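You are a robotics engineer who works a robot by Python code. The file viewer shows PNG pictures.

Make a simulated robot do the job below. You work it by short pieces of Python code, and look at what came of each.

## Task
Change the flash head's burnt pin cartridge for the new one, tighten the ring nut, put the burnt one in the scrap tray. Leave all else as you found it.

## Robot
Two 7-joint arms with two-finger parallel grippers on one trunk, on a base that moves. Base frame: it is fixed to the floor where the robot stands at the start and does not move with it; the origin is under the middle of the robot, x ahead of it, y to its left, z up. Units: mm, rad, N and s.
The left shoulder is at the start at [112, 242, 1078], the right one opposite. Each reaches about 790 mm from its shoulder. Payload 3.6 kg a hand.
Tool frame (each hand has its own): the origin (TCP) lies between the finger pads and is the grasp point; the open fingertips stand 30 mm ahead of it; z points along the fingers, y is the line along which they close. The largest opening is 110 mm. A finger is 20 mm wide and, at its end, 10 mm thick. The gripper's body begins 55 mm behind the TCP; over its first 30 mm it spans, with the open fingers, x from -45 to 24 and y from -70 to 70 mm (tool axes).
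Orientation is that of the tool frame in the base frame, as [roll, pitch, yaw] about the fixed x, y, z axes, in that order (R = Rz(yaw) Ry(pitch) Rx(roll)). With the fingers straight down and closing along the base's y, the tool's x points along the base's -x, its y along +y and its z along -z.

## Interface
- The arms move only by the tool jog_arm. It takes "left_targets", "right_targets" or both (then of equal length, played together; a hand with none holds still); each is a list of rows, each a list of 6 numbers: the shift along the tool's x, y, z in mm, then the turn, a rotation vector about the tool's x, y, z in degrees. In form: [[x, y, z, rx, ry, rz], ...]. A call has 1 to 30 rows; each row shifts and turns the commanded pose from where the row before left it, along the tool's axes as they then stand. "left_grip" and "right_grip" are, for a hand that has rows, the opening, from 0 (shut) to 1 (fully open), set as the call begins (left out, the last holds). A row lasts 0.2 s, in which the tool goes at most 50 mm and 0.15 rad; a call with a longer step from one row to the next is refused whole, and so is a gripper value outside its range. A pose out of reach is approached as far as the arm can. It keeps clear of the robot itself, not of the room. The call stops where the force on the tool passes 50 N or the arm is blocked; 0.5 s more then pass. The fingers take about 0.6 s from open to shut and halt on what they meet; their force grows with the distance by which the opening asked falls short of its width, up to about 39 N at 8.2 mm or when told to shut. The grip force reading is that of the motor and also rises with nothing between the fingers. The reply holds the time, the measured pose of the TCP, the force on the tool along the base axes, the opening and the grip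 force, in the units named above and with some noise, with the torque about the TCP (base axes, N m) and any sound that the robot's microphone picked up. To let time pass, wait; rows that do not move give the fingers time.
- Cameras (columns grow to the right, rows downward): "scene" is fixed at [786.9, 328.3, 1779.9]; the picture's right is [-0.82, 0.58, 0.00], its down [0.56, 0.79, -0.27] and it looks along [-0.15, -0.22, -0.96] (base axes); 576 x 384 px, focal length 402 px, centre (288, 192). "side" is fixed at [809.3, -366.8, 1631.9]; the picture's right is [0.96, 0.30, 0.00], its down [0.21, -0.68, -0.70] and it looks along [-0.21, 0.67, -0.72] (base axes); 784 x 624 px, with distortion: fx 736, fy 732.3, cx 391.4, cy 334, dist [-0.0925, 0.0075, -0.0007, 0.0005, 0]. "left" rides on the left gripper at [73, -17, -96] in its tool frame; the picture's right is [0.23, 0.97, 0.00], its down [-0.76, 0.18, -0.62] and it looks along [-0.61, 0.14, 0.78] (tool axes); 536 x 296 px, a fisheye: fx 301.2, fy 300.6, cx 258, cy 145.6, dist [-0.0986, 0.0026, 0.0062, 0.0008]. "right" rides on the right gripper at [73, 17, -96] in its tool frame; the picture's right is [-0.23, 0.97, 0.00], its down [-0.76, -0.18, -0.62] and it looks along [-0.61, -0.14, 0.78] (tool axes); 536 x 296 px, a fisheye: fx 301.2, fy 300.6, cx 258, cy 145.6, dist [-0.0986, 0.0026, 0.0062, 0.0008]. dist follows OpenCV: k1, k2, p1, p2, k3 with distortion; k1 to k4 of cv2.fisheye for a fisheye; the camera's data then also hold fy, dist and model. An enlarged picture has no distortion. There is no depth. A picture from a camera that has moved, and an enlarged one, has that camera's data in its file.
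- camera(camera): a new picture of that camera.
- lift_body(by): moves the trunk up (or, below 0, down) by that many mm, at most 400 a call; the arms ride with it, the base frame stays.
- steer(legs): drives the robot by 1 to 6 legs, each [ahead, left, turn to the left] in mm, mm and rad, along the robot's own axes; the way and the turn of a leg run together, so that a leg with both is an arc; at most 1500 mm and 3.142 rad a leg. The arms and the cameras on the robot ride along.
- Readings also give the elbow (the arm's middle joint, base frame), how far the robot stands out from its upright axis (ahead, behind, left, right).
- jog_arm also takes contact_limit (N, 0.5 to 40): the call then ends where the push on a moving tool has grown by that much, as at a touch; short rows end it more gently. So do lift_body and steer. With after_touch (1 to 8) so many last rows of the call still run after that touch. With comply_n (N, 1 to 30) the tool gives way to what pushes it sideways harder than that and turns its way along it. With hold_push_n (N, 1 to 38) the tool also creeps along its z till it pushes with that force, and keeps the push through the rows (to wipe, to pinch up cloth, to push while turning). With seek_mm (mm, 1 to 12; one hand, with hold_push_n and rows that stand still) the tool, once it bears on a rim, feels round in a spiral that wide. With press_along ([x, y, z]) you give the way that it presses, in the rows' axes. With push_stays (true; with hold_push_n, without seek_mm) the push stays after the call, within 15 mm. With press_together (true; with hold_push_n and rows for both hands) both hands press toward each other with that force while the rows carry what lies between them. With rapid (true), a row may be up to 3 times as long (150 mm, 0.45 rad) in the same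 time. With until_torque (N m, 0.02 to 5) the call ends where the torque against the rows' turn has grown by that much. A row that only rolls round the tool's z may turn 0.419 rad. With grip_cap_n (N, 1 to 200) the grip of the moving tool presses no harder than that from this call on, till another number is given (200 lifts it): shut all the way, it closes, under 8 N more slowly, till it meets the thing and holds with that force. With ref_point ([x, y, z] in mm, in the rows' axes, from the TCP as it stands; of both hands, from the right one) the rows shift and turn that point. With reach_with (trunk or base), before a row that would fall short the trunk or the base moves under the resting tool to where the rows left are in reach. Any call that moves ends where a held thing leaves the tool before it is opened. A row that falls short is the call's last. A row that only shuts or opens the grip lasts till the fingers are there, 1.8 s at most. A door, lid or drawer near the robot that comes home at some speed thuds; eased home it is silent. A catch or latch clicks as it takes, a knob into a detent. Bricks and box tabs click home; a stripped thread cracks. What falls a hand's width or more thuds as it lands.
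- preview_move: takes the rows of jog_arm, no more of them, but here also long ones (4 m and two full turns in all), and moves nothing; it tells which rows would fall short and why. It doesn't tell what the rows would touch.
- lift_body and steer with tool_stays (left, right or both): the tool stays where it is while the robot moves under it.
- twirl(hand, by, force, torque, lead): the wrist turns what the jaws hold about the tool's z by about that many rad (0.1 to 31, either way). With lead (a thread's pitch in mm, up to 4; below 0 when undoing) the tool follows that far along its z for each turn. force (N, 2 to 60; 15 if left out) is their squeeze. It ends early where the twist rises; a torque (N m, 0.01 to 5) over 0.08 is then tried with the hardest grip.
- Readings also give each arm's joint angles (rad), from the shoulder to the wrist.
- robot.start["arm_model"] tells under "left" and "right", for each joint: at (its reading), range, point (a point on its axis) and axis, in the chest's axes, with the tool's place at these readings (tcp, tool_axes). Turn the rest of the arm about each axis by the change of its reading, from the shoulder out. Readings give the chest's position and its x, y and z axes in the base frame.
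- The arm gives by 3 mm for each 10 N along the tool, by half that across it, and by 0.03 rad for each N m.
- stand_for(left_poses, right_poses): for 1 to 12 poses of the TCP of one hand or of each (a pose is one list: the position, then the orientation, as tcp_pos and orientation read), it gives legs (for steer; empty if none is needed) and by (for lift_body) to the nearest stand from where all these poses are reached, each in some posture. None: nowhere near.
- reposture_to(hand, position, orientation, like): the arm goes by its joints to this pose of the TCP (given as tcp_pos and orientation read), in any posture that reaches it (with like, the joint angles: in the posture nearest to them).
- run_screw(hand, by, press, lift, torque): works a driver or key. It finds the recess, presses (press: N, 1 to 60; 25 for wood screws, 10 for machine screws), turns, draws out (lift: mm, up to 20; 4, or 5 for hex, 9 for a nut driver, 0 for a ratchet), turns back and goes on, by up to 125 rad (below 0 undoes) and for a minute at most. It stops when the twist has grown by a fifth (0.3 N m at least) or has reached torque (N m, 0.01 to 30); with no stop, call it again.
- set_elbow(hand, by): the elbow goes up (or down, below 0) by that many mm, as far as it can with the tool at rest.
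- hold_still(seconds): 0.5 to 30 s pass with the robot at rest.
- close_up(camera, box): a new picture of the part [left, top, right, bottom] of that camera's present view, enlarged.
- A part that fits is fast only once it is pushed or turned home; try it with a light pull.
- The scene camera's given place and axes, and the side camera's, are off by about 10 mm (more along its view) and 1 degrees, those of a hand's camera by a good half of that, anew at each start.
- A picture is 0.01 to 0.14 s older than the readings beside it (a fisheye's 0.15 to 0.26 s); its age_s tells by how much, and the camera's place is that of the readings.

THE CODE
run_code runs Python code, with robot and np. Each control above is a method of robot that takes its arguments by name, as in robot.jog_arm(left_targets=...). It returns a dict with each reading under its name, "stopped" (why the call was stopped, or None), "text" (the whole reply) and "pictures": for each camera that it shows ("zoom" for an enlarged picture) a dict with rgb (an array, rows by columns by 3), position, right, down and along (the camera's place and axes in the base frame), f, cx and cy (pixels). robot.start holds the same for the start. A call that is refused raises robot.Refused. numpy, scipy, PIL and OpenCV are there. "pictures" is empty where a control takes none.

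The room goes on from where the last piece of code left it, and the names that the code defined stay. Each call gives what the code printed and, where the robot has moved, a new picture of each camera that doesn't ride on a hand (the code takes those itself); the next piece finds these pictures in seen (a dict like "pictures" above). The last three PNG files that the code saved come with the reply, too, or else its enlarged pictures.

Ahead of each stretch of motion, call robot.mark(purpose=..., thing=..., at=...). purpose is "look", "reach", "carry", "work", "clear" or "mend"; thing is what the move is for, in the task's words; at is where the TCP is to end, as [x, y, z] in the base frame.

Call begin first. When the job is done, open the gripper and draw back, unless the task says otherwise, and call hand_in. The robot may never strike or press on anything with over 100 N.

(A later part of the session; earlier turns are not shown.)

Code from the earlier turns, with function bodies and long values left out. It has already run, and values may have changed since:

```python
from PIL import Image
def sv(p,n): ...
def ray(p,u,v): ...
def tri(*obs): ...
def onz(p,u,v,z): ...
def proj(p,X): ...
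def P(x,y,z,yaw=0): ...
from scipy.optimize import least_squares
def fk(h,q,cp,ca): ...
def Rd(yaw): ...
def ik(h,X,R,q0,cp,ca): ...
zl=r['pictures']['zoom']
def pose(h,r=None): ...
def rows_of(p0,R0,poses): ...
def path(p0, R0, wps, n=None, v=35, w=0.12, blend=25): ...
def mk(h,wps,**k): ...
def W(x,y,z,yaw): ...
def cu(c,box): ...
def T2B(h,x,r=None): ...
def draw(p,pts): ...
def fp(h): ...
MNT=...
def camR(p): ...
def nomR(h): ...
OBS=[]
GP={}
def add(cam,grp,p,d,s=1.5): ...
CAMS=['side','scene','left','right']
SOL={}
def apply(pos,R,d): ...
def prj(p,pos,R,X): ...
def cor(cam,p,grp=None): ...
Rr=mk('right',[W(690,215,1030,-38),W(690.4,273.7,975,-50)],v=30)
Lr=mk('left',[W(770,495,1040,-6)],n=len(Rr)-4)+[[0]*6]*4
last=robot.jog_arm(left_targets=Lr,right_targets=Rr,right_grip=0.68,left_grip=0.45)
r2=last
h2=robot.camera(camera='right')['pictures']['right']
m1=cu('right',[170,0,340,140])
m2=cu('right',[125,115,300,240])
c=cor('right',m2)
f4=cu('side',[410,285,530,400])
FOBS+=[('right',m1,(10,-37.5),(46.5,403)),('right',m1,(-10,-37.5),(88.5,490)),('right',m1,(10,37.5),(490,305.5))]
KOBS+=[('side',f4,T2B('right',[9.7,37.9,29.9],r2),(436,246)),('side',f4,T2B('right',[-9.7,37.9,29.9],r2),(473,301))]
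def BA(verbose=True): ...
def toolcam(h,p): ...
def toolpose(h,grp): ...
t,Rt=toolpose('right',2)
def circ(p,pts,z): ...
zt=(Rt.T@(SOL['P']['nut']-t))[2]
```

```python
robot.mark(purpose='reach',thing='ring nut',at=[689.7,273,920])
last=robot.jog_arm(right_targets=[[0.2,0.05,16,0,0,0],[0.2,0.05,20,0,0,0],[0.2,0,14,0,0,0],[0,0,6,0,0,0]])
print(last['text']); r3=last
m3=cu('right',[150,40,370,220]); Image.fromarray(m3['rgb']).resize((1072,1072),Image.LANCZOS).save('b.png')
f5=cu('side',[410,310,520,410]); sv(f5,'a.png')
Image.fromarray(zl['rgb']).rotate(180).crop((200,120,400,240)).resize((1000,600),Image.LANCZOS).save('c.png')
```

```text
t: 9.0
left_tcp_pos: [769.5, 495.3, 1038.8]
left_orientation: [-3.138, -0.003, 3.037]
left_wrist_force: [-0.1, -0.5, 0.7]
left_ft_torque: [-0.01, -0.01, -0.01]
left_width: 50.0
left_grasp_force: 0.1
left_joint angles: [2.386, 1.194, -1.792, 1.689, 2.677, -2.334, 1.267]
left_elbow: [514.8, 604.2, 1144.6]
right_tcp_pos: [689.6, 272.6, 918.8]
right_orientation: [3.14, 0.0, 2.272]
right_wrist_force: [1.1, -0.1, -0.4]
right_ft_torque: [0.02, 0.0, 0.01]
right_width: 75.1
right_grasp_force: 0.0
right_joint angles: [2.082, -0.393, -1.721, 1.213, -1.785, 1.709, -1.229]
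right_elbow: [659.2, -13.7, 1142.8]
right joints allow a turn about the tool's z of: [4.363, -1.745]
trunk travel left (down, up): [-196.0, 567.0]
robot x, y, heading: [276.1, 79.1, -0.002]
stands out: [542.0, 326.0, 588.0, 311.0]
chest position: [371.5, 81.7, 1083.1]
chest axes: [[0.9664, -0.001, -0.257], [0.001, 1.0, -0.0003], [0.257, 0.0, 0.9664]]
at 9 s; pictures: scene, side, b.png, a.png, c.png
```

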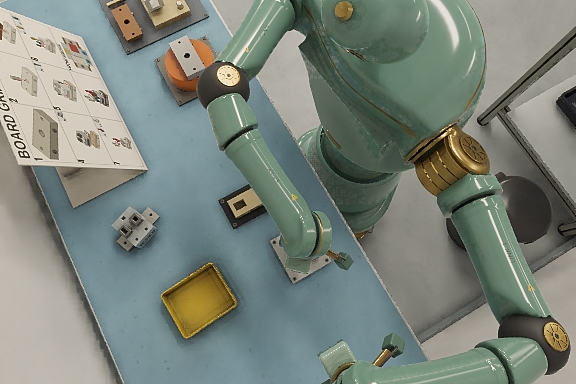

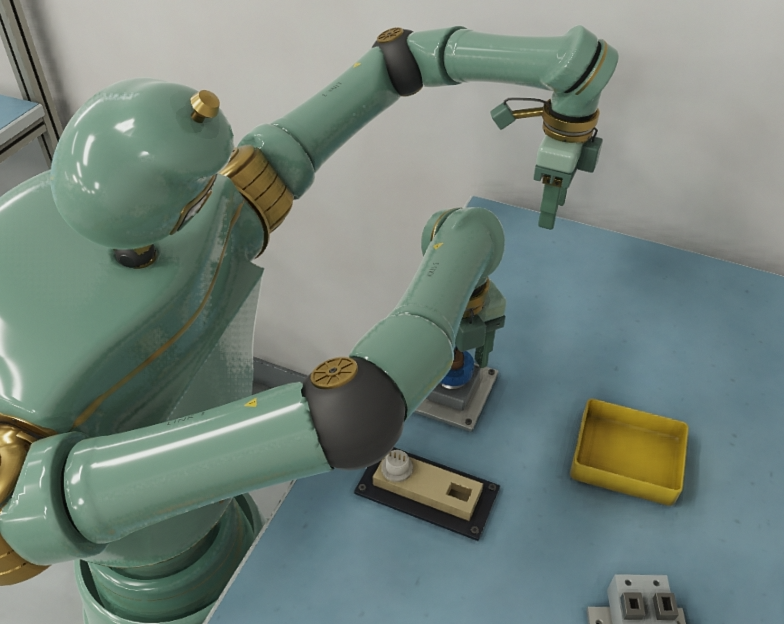

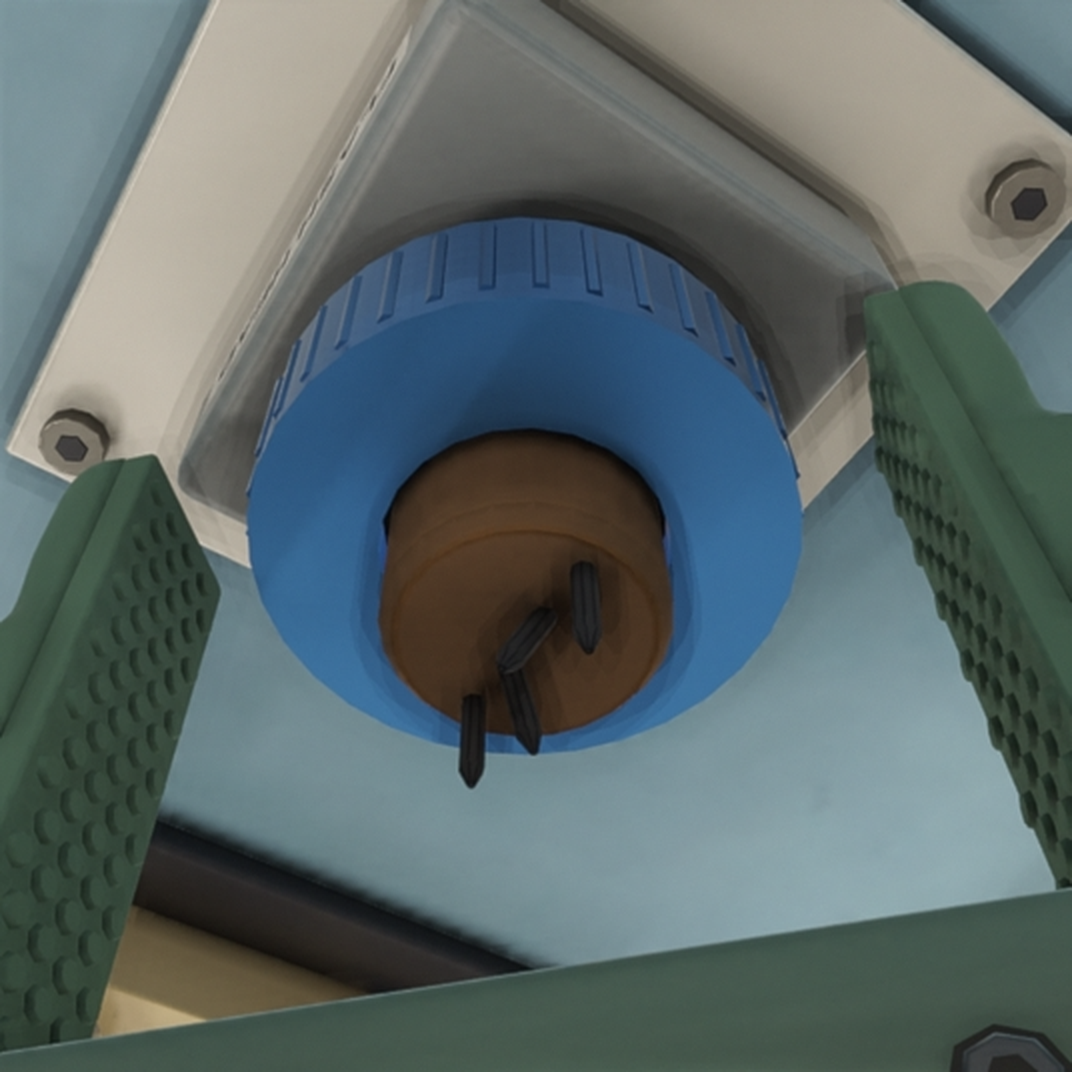

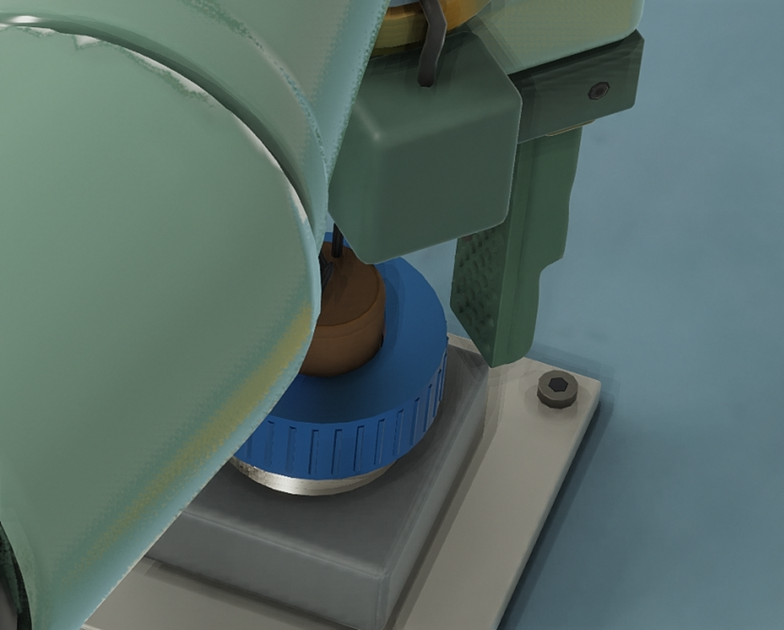

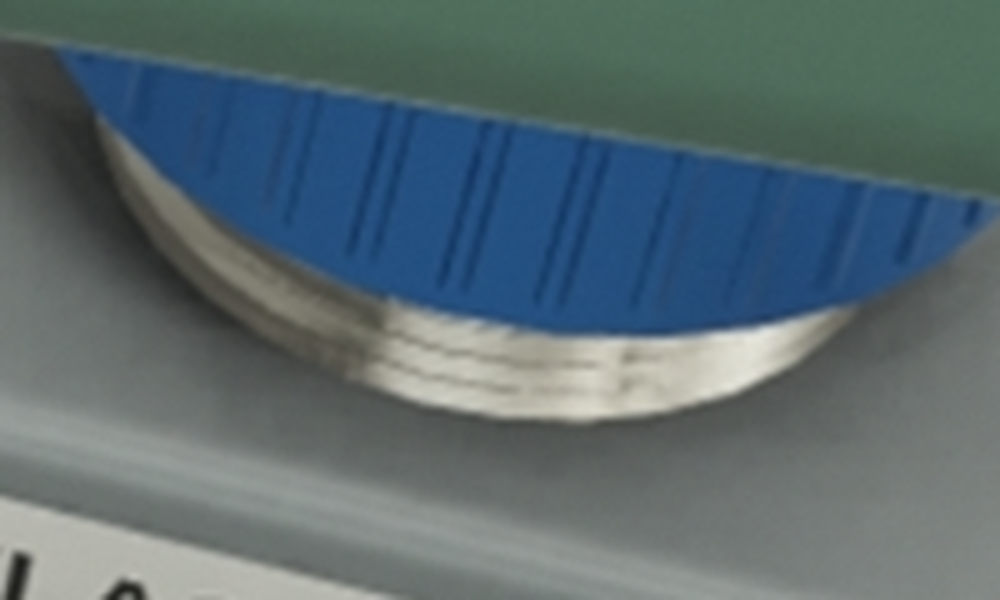

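```python
tc=toolcam('right',m3)
for z in (8,9.4,11): print(z,circ(tc,[(124,263),(401.5,262),(262,149),(263,377)],z))
ob={'h--':(35.5,224),'h++':(514.5,102)}
cen,dia=circ(tc,[(124,263),(401.5,262),(262,149),(263,377)],9.4)
if np.linalg.norm(cen)<1.3:
    robot.mark(purpose='work',thing='ring nut',at=[689.7,273,925])
    last=robot.twirl(hand='right',by=-25,force=30,lead=-2)
    print(last['text'])
    print(set(last)-set(r3))
    m4=cu('right',[150,40,370,220]); Image.fromarray(m4['rgb']).resize((1072,1072),Image.LANCZOS).save('b.png')
    f6=cu('side',[410,310,520,410]); sv(f6,'a.png')
```

```text
8 (array([1.95, 1.31]), np.float64(52.39884506765407))
9.4 (array([0.97, 1.09]), np.float64(53.129866104805096))
11 (array([-0.15,  0.83]), np.float64(53.965318718691954))
at 9 s; pictures: none, as the robot has not moved
```

```python
robot.mark(purpose='work',thing='ring nut',at=[689.7,273,925])
last=robot.twirl(hand='right',by=-25,force=30,lead=-2)
print(last['text']); r4=last
m4=cu('right',[150,40,370,220]); Image.fromarray(m4['rgb']).resize((1072,1072),Image.LANCZOS).save('b.png')
f6=cu('side',[410,310,520,410]); sv(f6,'a.png')
```

```text
t: 76.4
left_tcp_pos: [769.5, 495.3, 1038.8]
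left_orientation: [-3.138, -0.003, 3.037]
left_wrist_force: [0.2, 0.2, 0.4]
left_mean force: [0.07, 0.12, -0.03]
left_ft_torque: [0.0, -0.04, -0.02]
left_width: 50.0
left_grasp_force: 0.0
left_joint angles: [2.386, 1.194, -1.792, 1.689, 2.677, -2.334, 1.267]
left_elbow: [514.8, 604.2, 1144.6]
right_tcp_pos: [689.4, 273.3, 926.5]
right_orientation: [3.131, 0.004, -2.611]
right_wrist_force: [-0.1, 0.8, 0.7]
right_mean force: [0.2, 0.19, 0.46]
right_ft_torque: [0.01, -0.01, 0.02]
right_width: 68.2
right_grasp_force: 0.0
right_joint angles: [2.204, -0.41, -1.824, 1.211, -1.56, 1.58, -2.621]
right_elbow: [647.9, -11.9, 1170.2]
trunk travel left (down, up): [-196.0, 567.0]
robot x, y, heading: [276.1, 79.1, -0.002]
stands out: [542.0, 326.0, 588.0, 312.0]
chest position: [371.5, 81.7, 1083.1]
chest axes: [[0.9664, -0.001, -0.257], [0.001, 1.0, -0.0003], [0.257, 0.0001, 0.9664]]
fingers rolled: -17.104
strokes: 6
at 76 s; pictures: scene, side, b.png, a.png
```

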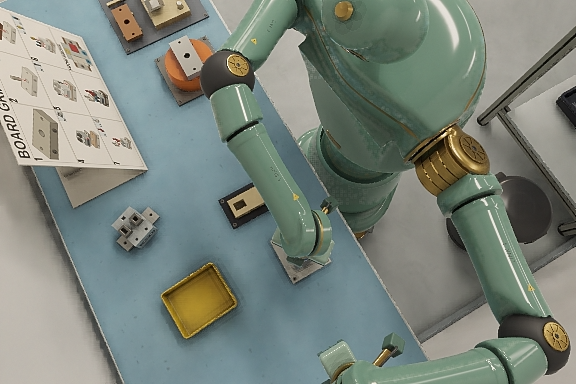

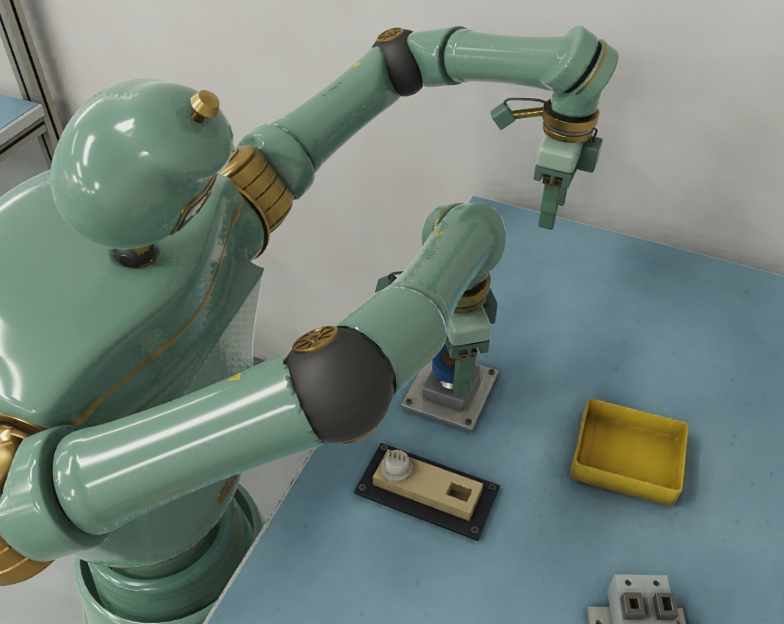

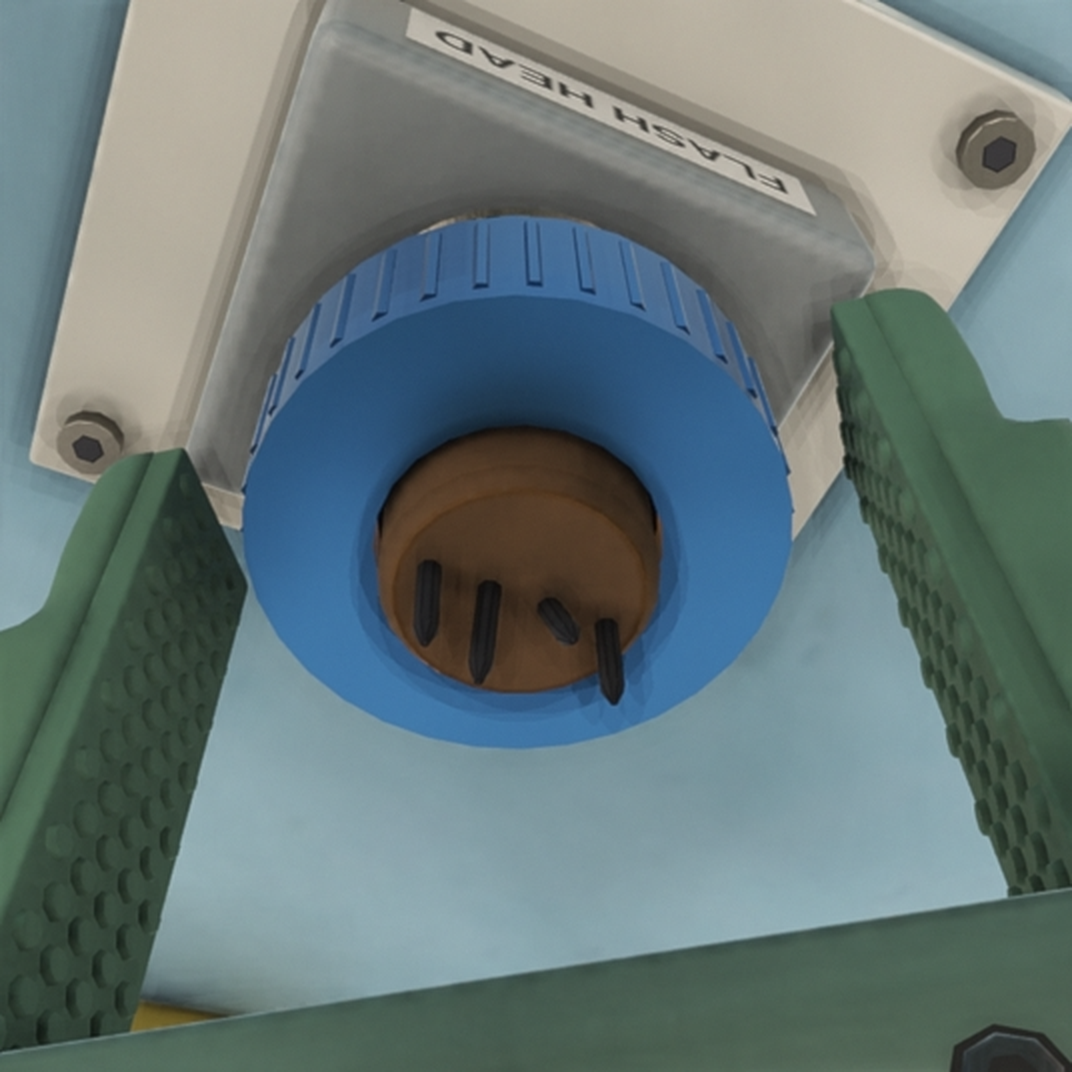

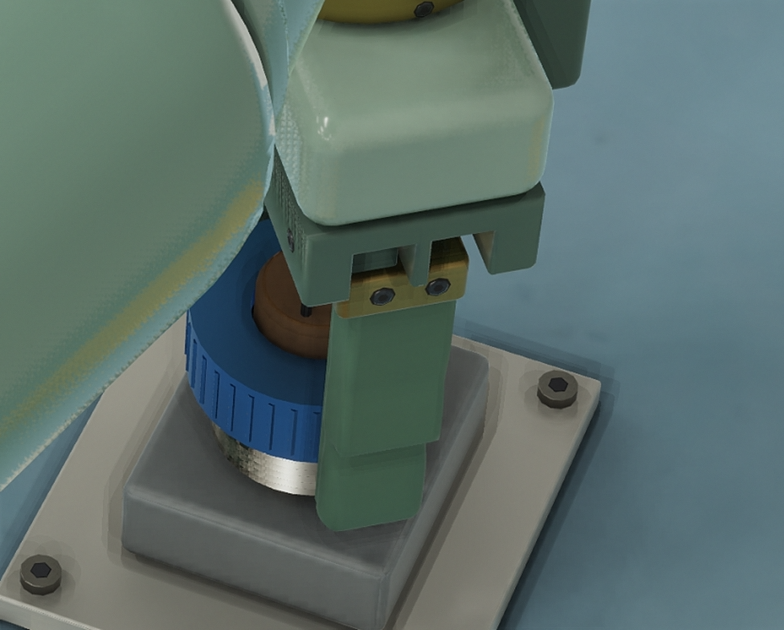

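```python
print(r4['stopped'])
robot.mark(purpose='work',thing='ring nut',at=[689.7,273,932])
last=robot.twirl(hand='right',by=-15,force=30,lead=-2)
print(last['text']); r5=last
m5=cu('right',[150,40,370,220]); Image.fromarray(m5['rgb']).resize((1072,1072),Image.LANCZOS).save('b.png')
f7=cu('side',[410,310,520,410]); sv(f7,'a.png')
```

```text
None
t: 92.9
left_tcp_pos: [769.6, 495.3, 1038.7]
left_orientation: [-3.138, -0.003, 3.037]
left_wrist_force: [-0.1, 0.4, 0.1]
left_ft_torque: [0.02, 0.01, -0.03]
left_width: 50.0
left_grasp_force: 0.0
left_joint angles: [2.386, 1.194, -1.792, 1.689, 2.677, -2.334, 1.267]
left_elbow: [514.8, 604.2, 1144.6]
right_tcp_pos: [690.3, 275.1, 933.8]
right_orientation: [3.132, 0.003, -2.605]
right_wrist_force: [-0.4, -0.1, -0.8]
right_ft_torque: [0.01, -0.01, 0.0]
right_width: 53.2
right_grasp_force: 26.3
right_joint angles: [2.217, -0.41, -1.82, 1.204, -1.55, 1.588, -2.639]
right_elbow: [644.5, -6.1, 1175.1]
trunk travel left (down, up): [-196.0, 567.0]
robot x, y, heading: [276.1, 79.1, -0.002]
stands out: [542.0, 326.0, 588.0, 312.0]
chest position: [371.5, 81.7, 1083.1]
chest axes: [[0.9664, -0.001, -0.2571], [0.001, 1.0, -0.0003], [0.2571, 0.0, 0.9664]]
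fingers rolled: -3.142
strokes: 2
stopped: it has come off its thread and is still held
at 93 s; pictures: scene, side, b.png, a.png
```

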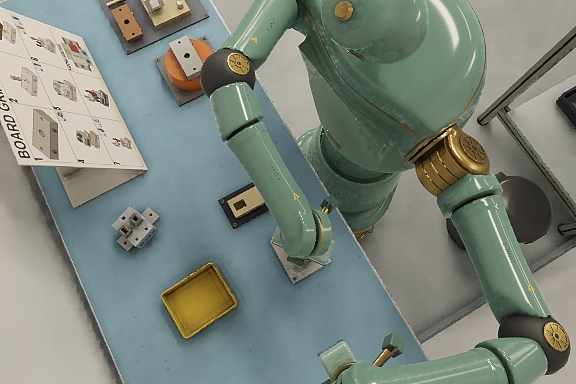

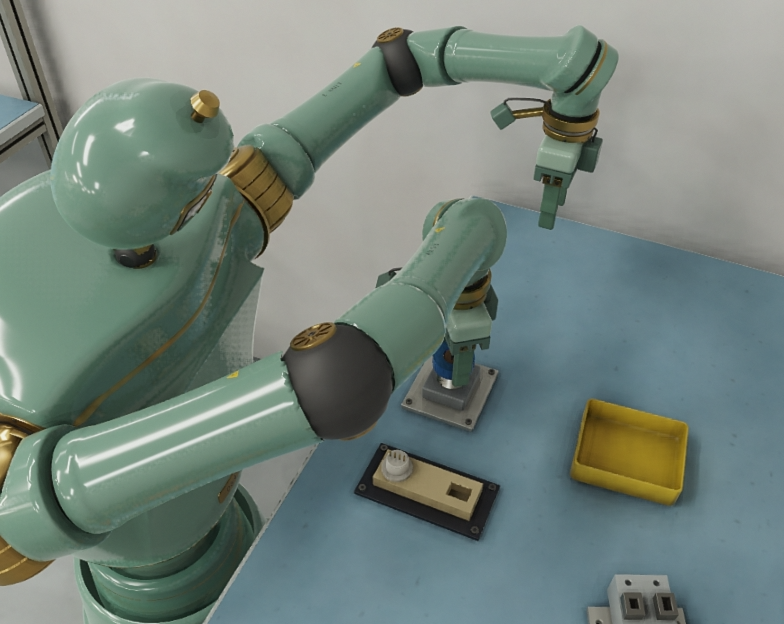

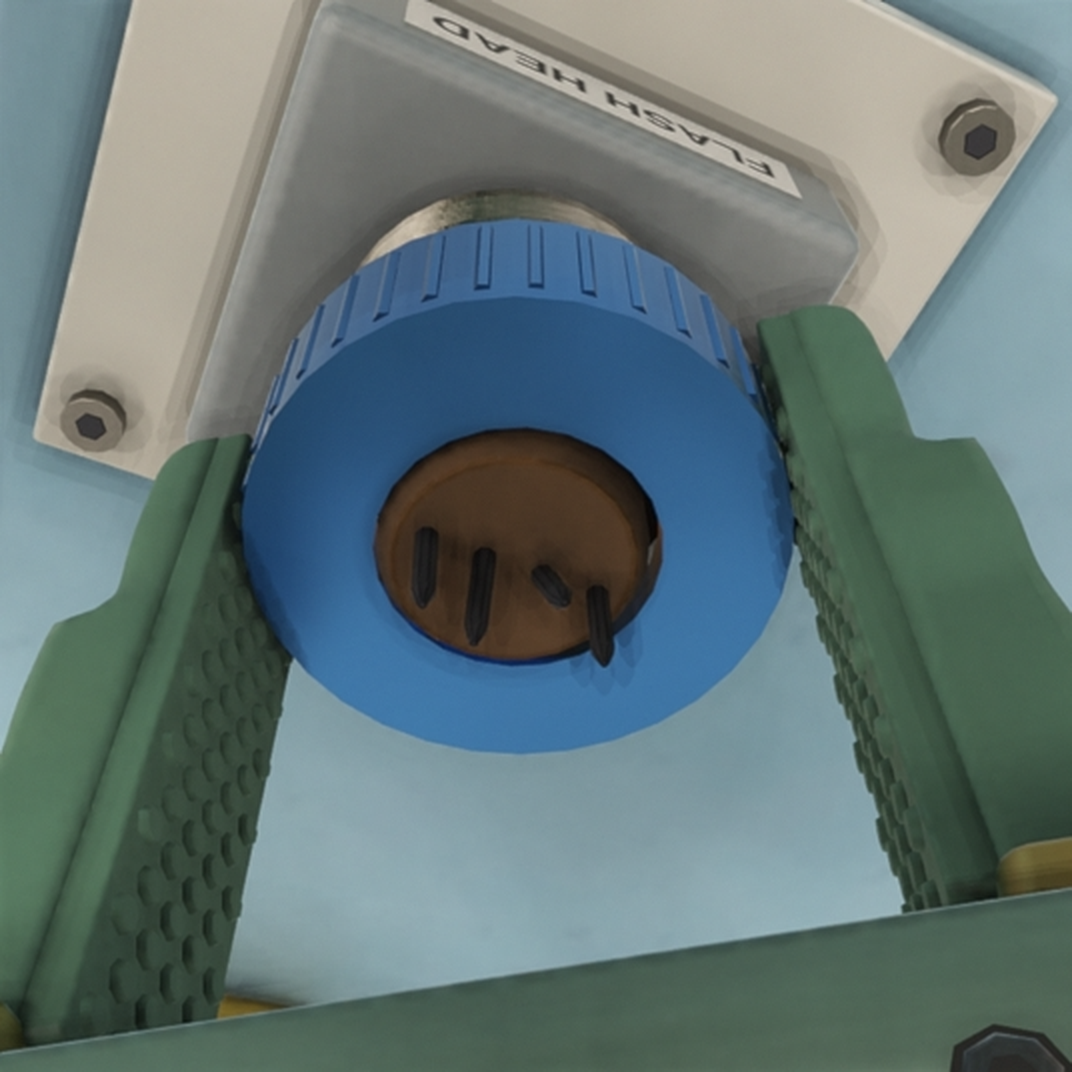

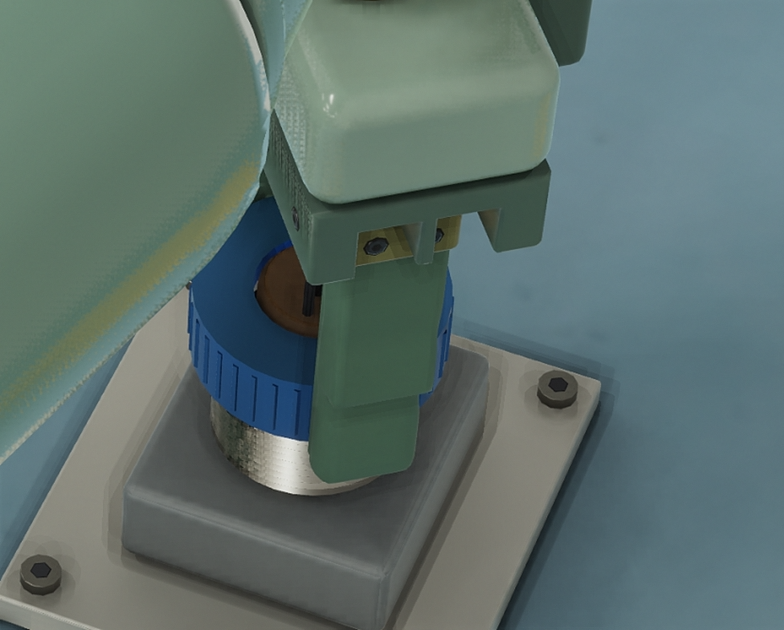

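```python
p0,R0=pose('right')
Rp=path(p0,R0,[(p0+[-0.3,-0.5,60],R0),W(680,200,1015,25),W(655,-130,1005,5)],v=36,blend=20)
Rr=rows_of(p0,R0,Rp); print(len(Rr)); print(np.array([p for p,_ in Rp])[:6])
Lp=path(*pose('left'),[W(705,320,1010,-80),W(689.7,273,985,-96.2)],v=30,w=0.14,n=15)
Lr=[[0]*6]*7+rows_of(*pose('left'),Lp)
Rr=Rr+[[0]*6]*(len(Lr)-len(Rr))
print(np.abs(np.array(Lr)).max(0),np.abs(np.array(Rr)).max(0))
print(robot.preview_move(left_targets=Lr,right_targets=Rr)['text'])
```

```text
17
[[ 690.21  274.95  951.96]
 [ 690.1   274.77  973.26]
 [ 689.04  267.35  991.98]
 [ 686.07  245.27 1002.14]
 [ 682.32  217.24 1010.03]
 [ 679.05  186.8  1014.31]]
[14.52 17.35  7.37  0.03  0.    7.38] [16.64 31.02 21.3   0.21  0.05  2.16]
every row is in reach
at 93 s; pictures: scene, side
```

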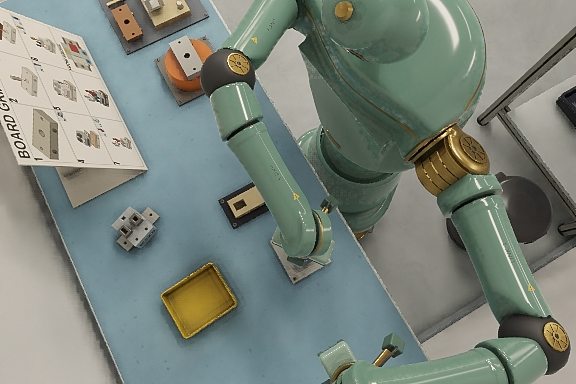

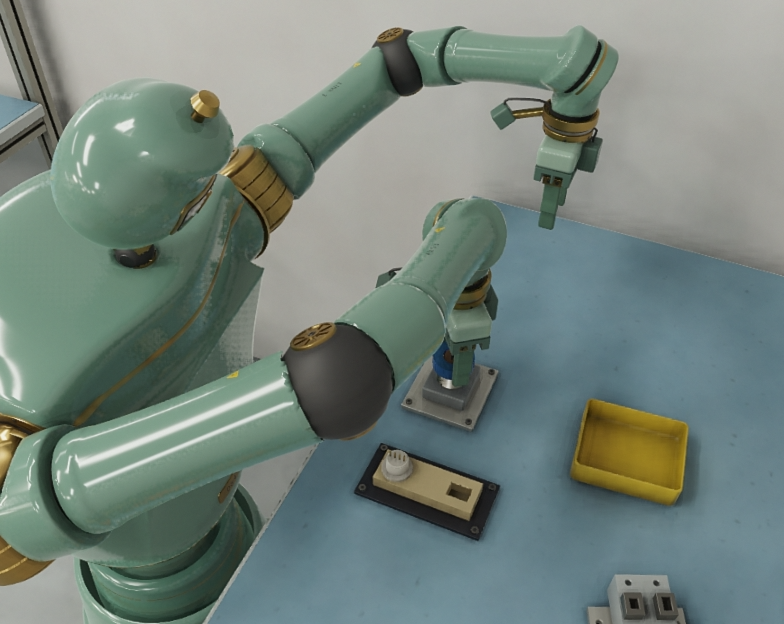

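```python
Rr=rows_of(p0,R0,Rp); a=np.array(Rr[0]); Rr=[list(a*0.35),list(a*0.65)]+Rr[1:]
robot.mark(purpose='carry',thing='ring nut',at=[655,-130,1005])
last=robot.jog_arm(right_targets=Rr); print(last['stopped'],last['right_tcp_pos'],last['right_width'],last['right_grasp_force'])
f8=cu('side',[410,320,510,410]); sv(f8,'a.png')
f9=cu('scene',[270,217,334,281]); sv(f9,'c.png')
```

```text
None [654.6, -131.4, 1003.4] 53.1 38.3
at 97 s; pictures: scene, side, a.png, c.png
```

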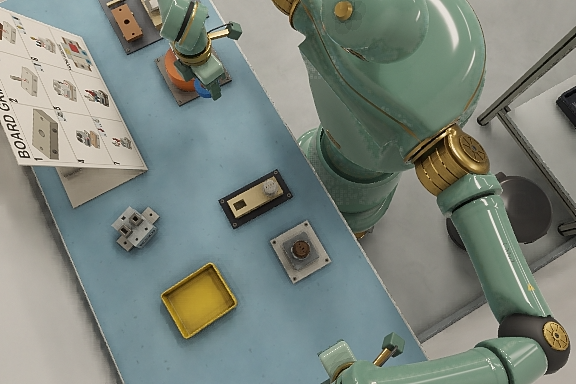

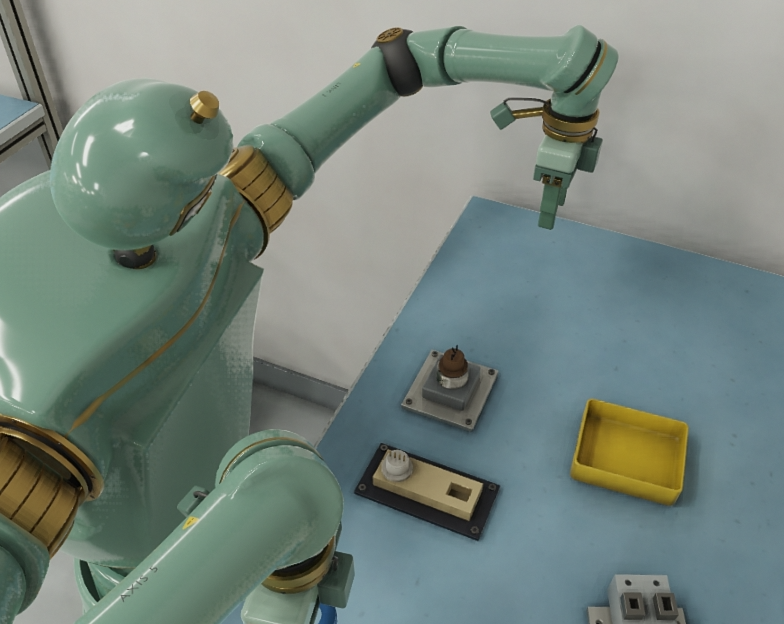

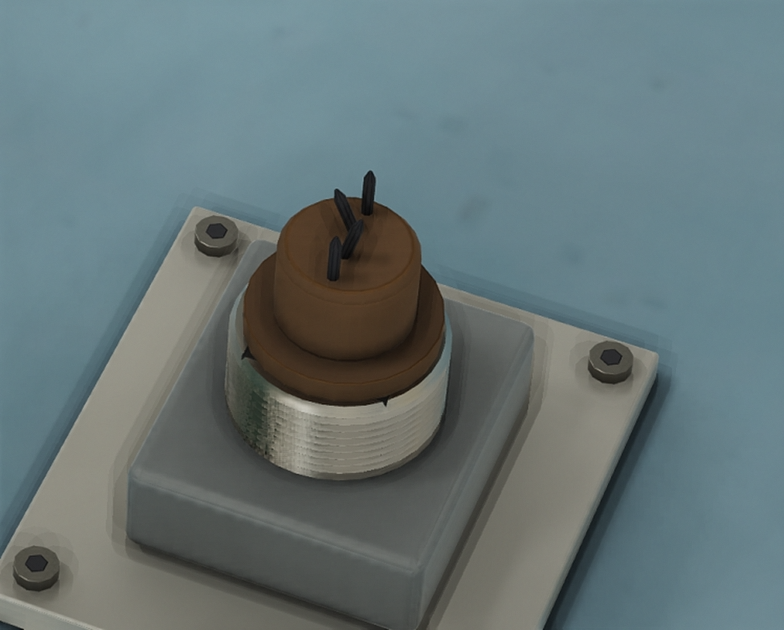

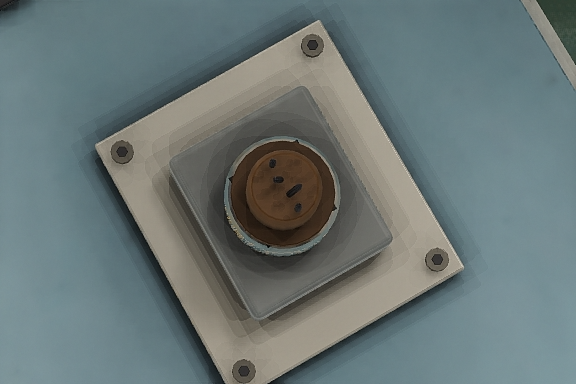

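```python
robot.mark(purpose='reach',thing='burnt pin cartridge',at=[689.7,273,980])
Lr=mk('left',[W(700,305,1005,-84),W(689.7,273,980,-96.2)],v=30,w=0.14,n=15)
last=robot.jog_arm(left_targets=Lr,left_grip=0.42); print(last['text']); r6=last
m6=cu('left',[170,0,350,150]); Image.fromarray(m6['rgb']).resize((1072,1072),Image.LANCZOS).save('b.png')
c=cor('left',m6)
for n in('h--','h-+','h+-','h++','old'): print(n,2*proj(c,SOL['P'][n]))
f10=cu('side',[400,290,520,410]); sv(f10,'a.png')
h6=robot.camera(camera='left')['pictures']['left']; Image.fromarray(h6['rgb']).resize((1072,592),Image.LANCZOS).save('c.png')
```

```text
t: 100.4
left_tcp_pos: [689.5, 272.5, 979.7]
left_orientation: [-3.14, -0.005, 1.464]
left_wrist_force: [-0.8, 0.4, 0.0]
left_ft_torque: [0.0, 0.06, 0.02]
left_width: 46.0
left_grasp_force: 0.0
left_joint angles: [2.042, 0.878, -1.47, 2.231, 2.559, -2.1, 0.415]
left_elbow: [607.6, 544.8, 1125.6]
right_tcp_pos: [655.2, -131.1, 1003.3]
right_orientation: [-3.139, 0.0, -3.052]
right_wrist_force: [0.1, -0.2, -0.3]
right_ft_torque: [-0.01, -0.03, -0.03]
right_width: 53.1
right_grasp_force: 38.7
right_joint angles: [2.578, 0.953, -1.943, 2.337, -1.651, 1.784, -2.508]
right_elbow: [542.7, -396.3, 1210.0]
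left joints allow a turn about the tool's z of: [3.84, -3.316]
trunk travel left (down, up): [-196.0, 567.0]
robot x, y, heading: [276.1, 79.1, -0.002]
stands out: [469.0, 326.0, 528.0, 550.0]
chest position: [371.5, 81.4, 1082.8]
chest axes: [[0.9663, -0.0009, -0.2573], [0.0009, 1.0, -0.0001], [0.2573, -0.0002, 0.9663]]
h-- [194.29 605.4 ]
h-+ [ 281.81 -161.78]
h+- [737.92 725.55]
h++ [991.78  43.75]
old [549.08 541.84]
at 100 s; pictures: scene, side, b.png, a.png, c.png
```

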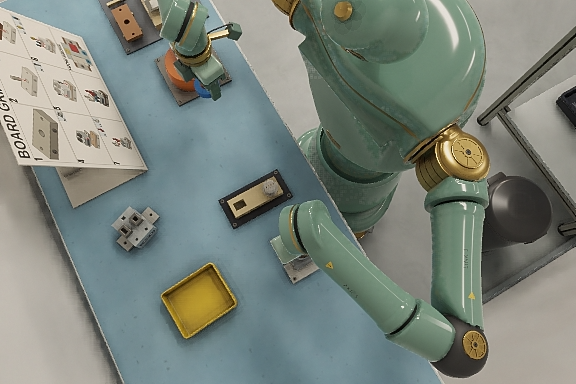

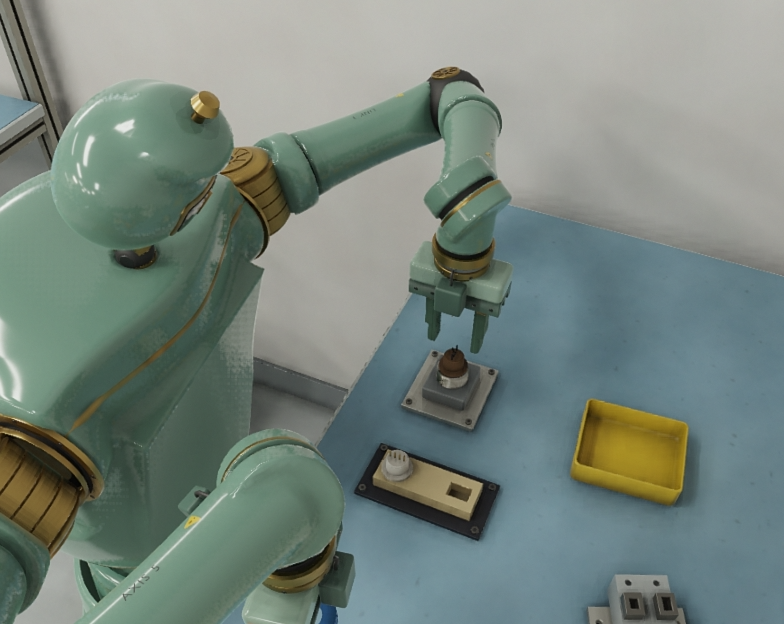

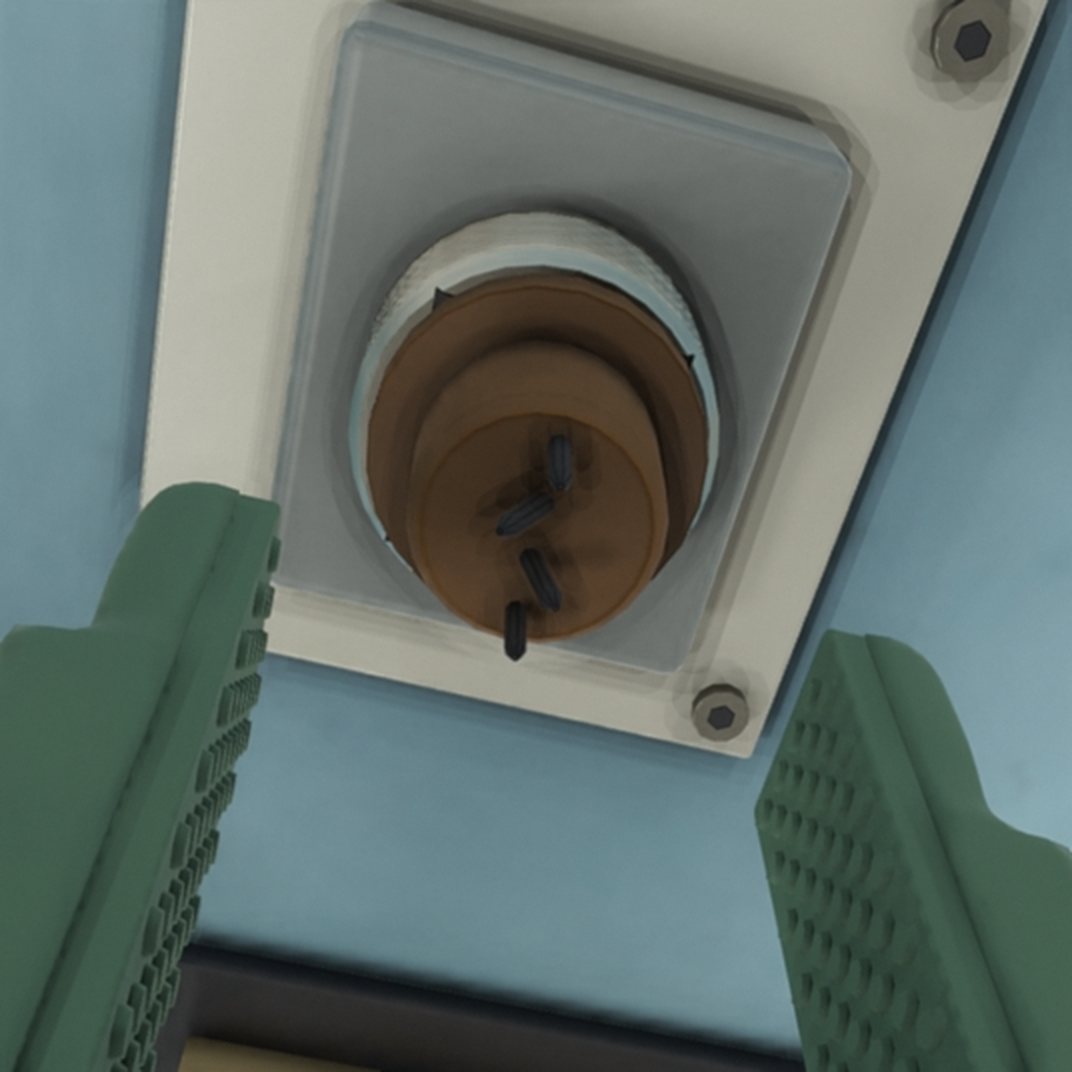

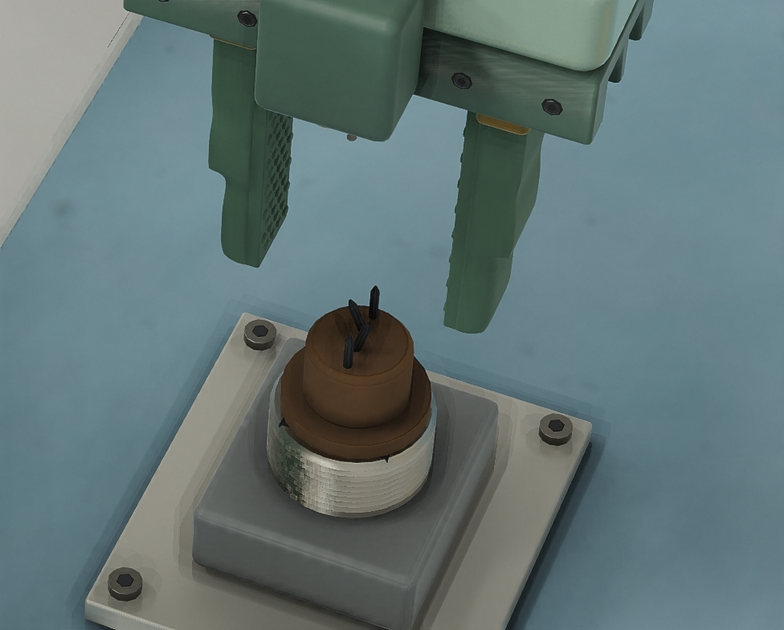

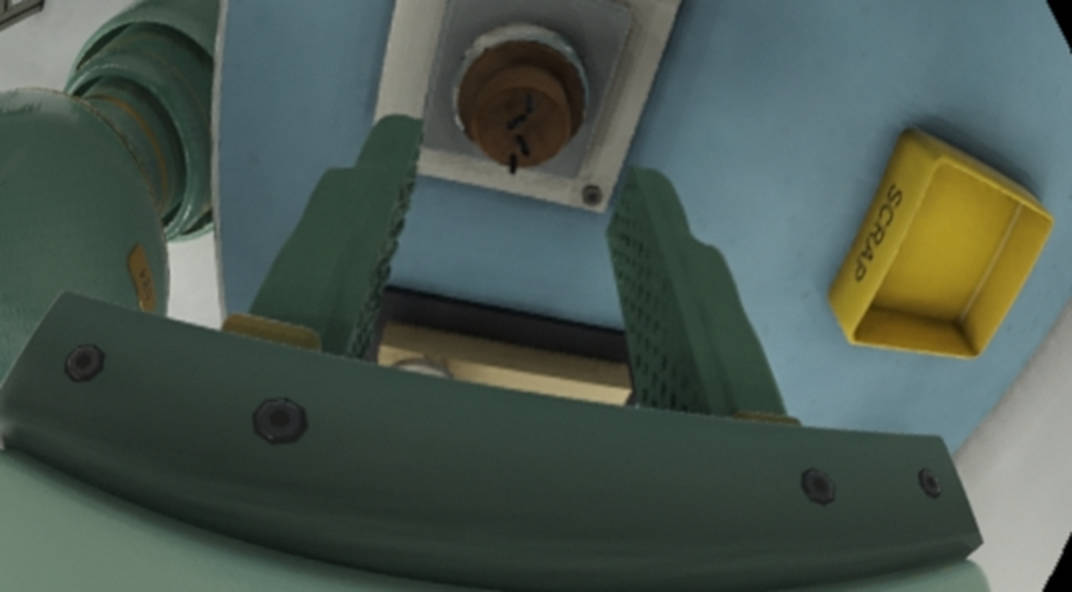

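```python
def H(d): return {k:(u/2,v/2) for k,(u,v) in d.items()}
add('left',6,m6,H({'h+-':(720,717),'h++':(972,41),'old':(537,530)}),1.0)
add('right',3,m3,H({'h--':(71,448),'h++':(1029,204)}),1.0)
add('right',4,m4,H({'h+-':(87,449),'h-+':(998,154)}),1.0)
add('right',5,m5,H({'h+-':(90,427),'h-+':(980,142)}),1.0)
FOBS+=[('left',m6,(10,-23),(140,251)),('left',m6,(10,23),(414,314)),('left',m6,(-10,23),(377,406))]
KOBS+=[('side',f10,T2B('left',[-9.7,-23.6,29.9],r6),(259,268)),('side',f10,T2B('left',[9.7,-23.6,29.9],r6),(289,212)),('side',f10,T2B('left',[-9.7,23.6,29.9],r6),(444,326))]
BA()
t,Rt=toolpose('left',6);print(t,Rt[:,2]*1000,'old in tool',Rt.T@(SOL['P']['old']-t))
zt=(Rt.T@(SOL['P']['old']-t))[2]
tc=toolcam('left',m6)
print('top',circ(tc,[(209.5,264),(327,266),(269,207),(268,319)],zt))
for dz in (17,18,19,20): print('flange',dz,circ(tc,[(183.5,225),(353.5,225),(269,141.5),(207,172.5),(331,172)],zt+dz))
cs8=cor('side',f8);cs9=cor('scene',f9)
for n,a,b in [('c--',(241,358),(300,141)),('c+-',(386,406),(228,178))]: print(n,tri((cs8,*a),(cs9,*b)))
```

```text
tip side [ 0.91 -0.65]
tip side [ 0.7  -1.28]
tip scene [0.08 0.2 ]
tip side [0.68 0.27]
tip side [0.42 0.24]
tip side [0.66 0.19]
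tip side [-0.   0.1]
tip side [-0.33  0.87]
tip side [-0.35 -0.06]
cost 27.19127611970685 F [-0.28  0.9  -0.04]
side [ 0.62 -3.27  8.28 -6.43 -6.38 -1.58]
scene [  7.93  -0.21  -0.17 -13.94  13.03   2.37]
left [-0.44  6.39 10.09  4.25 -2.15 -9.34]
right [ 0.79 -1.55  2.86  5.39 -0.9   9.55]
('left', 0) [-0.59  0.27 -0.13 -0.41 -0.9   0.02]
('right', 0) [ 0.07 -0.33 -0.17  0.49  0.41 -0.11]
('right', 1) [ 0.66  0.01  0.32 -0.22  0.54  0.09]
('left', 1) [-0.11 -0.37 -0.34  0.61 -0.59  0.54]
('right', 2) [ 1.13 -0.79  0.02  0.25  0.26  0.04]
('left', 6) [ 0.86  0.78 -0.64 -0.29  1.48  0.02]
('right', 3) [-0.26 -0.69 -0.43  0.46 -0.17 -0.04]
('right', 4) [-0.04 -0.43 -0.52  0.3   0.02 -0.23]
('right', 5) [-1.13  0.11  0.67 -0.18 -0.77 -0.09]
h++ [736.25 315.4  860.55]
h+- [725.76 222.07 860.56]
h-+ [652.36 324.71 860.56]
h-- [642.21 231.2  860.56]
n++ [776.59 134.91 858.88]
n+- [769.72  71.3  858.88]
n-+ [633.37 150.88 858.9 ]
n-- [626.41  87.25 858.9 ]
new [661.78 115.14 896.99]
nut [689.47 273.47 909.76]
old [689.37 273.64 922.7 ]
head centre [689.15 273.35 860.56]
[689.37 271.83 979.19] [    0.31     6.56 -1000.06] old in tool [ 1.43 -0.18 56.51]
top (array([ 1.4 , -0.07]), np.float64(23.76456426712673))
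flange 17 (array([ 1.87, -0.12]), np.float64(37.12082096091239))
flange 18 (array([ 1.51, -0.03]), np.float64(37.344960567029986))
flange 19 (array([1.15, 0.06]), np.float64(37.569100173147554))
flange 20 (array([0.79, 0.15]), np.float64(37.79323977926514))
c-- (array([673.  , 261.5 , 898.62]), [0.3, 0.3])
c+- (array([702.31, 257.17, 899.74]), [0.1, 0.1])
at 100 s; pictures: none, as the robot has not moved
```

```python
robot.mark(purpose='reach',thing='burnt pin cartridge',at=[689.4,273.4,937])
last=robot.jog_arm(left_targets=[[0.6,0,12,0,0,0],[0.6,-0.1,16,0,0,0],[0.25,0,10,0,0,0],[0,0,4.5,0,0,0]]); r7=last
print(last['stopped'],last['left_tcp_pos'],last['left_orientation'],last['left_wrist_force'])
m7=cu('left',[160,20,360,190]); Image.fromarray(m7['rgb']).resize((1072,1072),Image.LANCZOS).save('b.png')
last=robot.jog_arm(left_targets=[[0]*6],left_grip=0,grip_cap_n=30); r8=last
print(last['text'])
m8=cu('left',[160,20,360,190]); Image.fromarray(m8['rgb']).resize((1072,1072),Image.LANCZOS).save('c.png')
f11=cu('side',[400,300,520,410]); sv(f11,'a.png')
```

```text
None [691.0, 272.7, 936.4] [-3.14, -0.004, 1.467] [-0.7, 0.0, -0.1]
t: 102.8
left_tcp_pos: [690.5, 272.6, 936.4]
left_orientation: [3.139, 0.003, 1.465]
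left_wrist_force: [-0.4, -0.1, 0.3]
left_mean force: [-0.14, -0.43, 0.0]
left_ft_torque: [0.02, 0.01, -0.02]
left_width: 25.9
left_grasp_force: 26.8
left_joint angles: [1.909, 0.901, -1.475, 2.269, 2.389, -2.035, 0.382]
left_elbow: [605.3, 550.4, 1096.9]
right_tcp_pos: [655.1, -131.3, 1003.3]
right_orientation: [-3.139, 0.0, -3.052]
right_wrist_force: [0.8, 0.0, -0.4]
right_mean force: [0.08, -0.04, -0.56]
right_ft_torque: [0.03, 0.0, 0.0]
right_width: 53.1
right_grasp_force: 38.2
right_joint angles: [2.578, 0.953, -1.943, 2.337, -1.651, 1.784, -2.508]
right_elbow: [544.7, -397.1, 1206.2]
left joints allow a turn about the tool's z of: [4.014, -3.316]
trunk travel left (down, up): [-196.0, 567.0]
robot x, y, heading: [276.1, 79.1, -0.002]
stands out: [470.0, 326.0, 532.0, 550.0]
chest position: [371.4, 81.3, 1082.8]
chest axes: [[0.9664, -0.0009, -0.2572], [0.0009, 1.0, 0.0], [0.2572, -0.0003, 0.9664]]
at 103 s; pictures: scene, side, b.png, c.png, a.png
```

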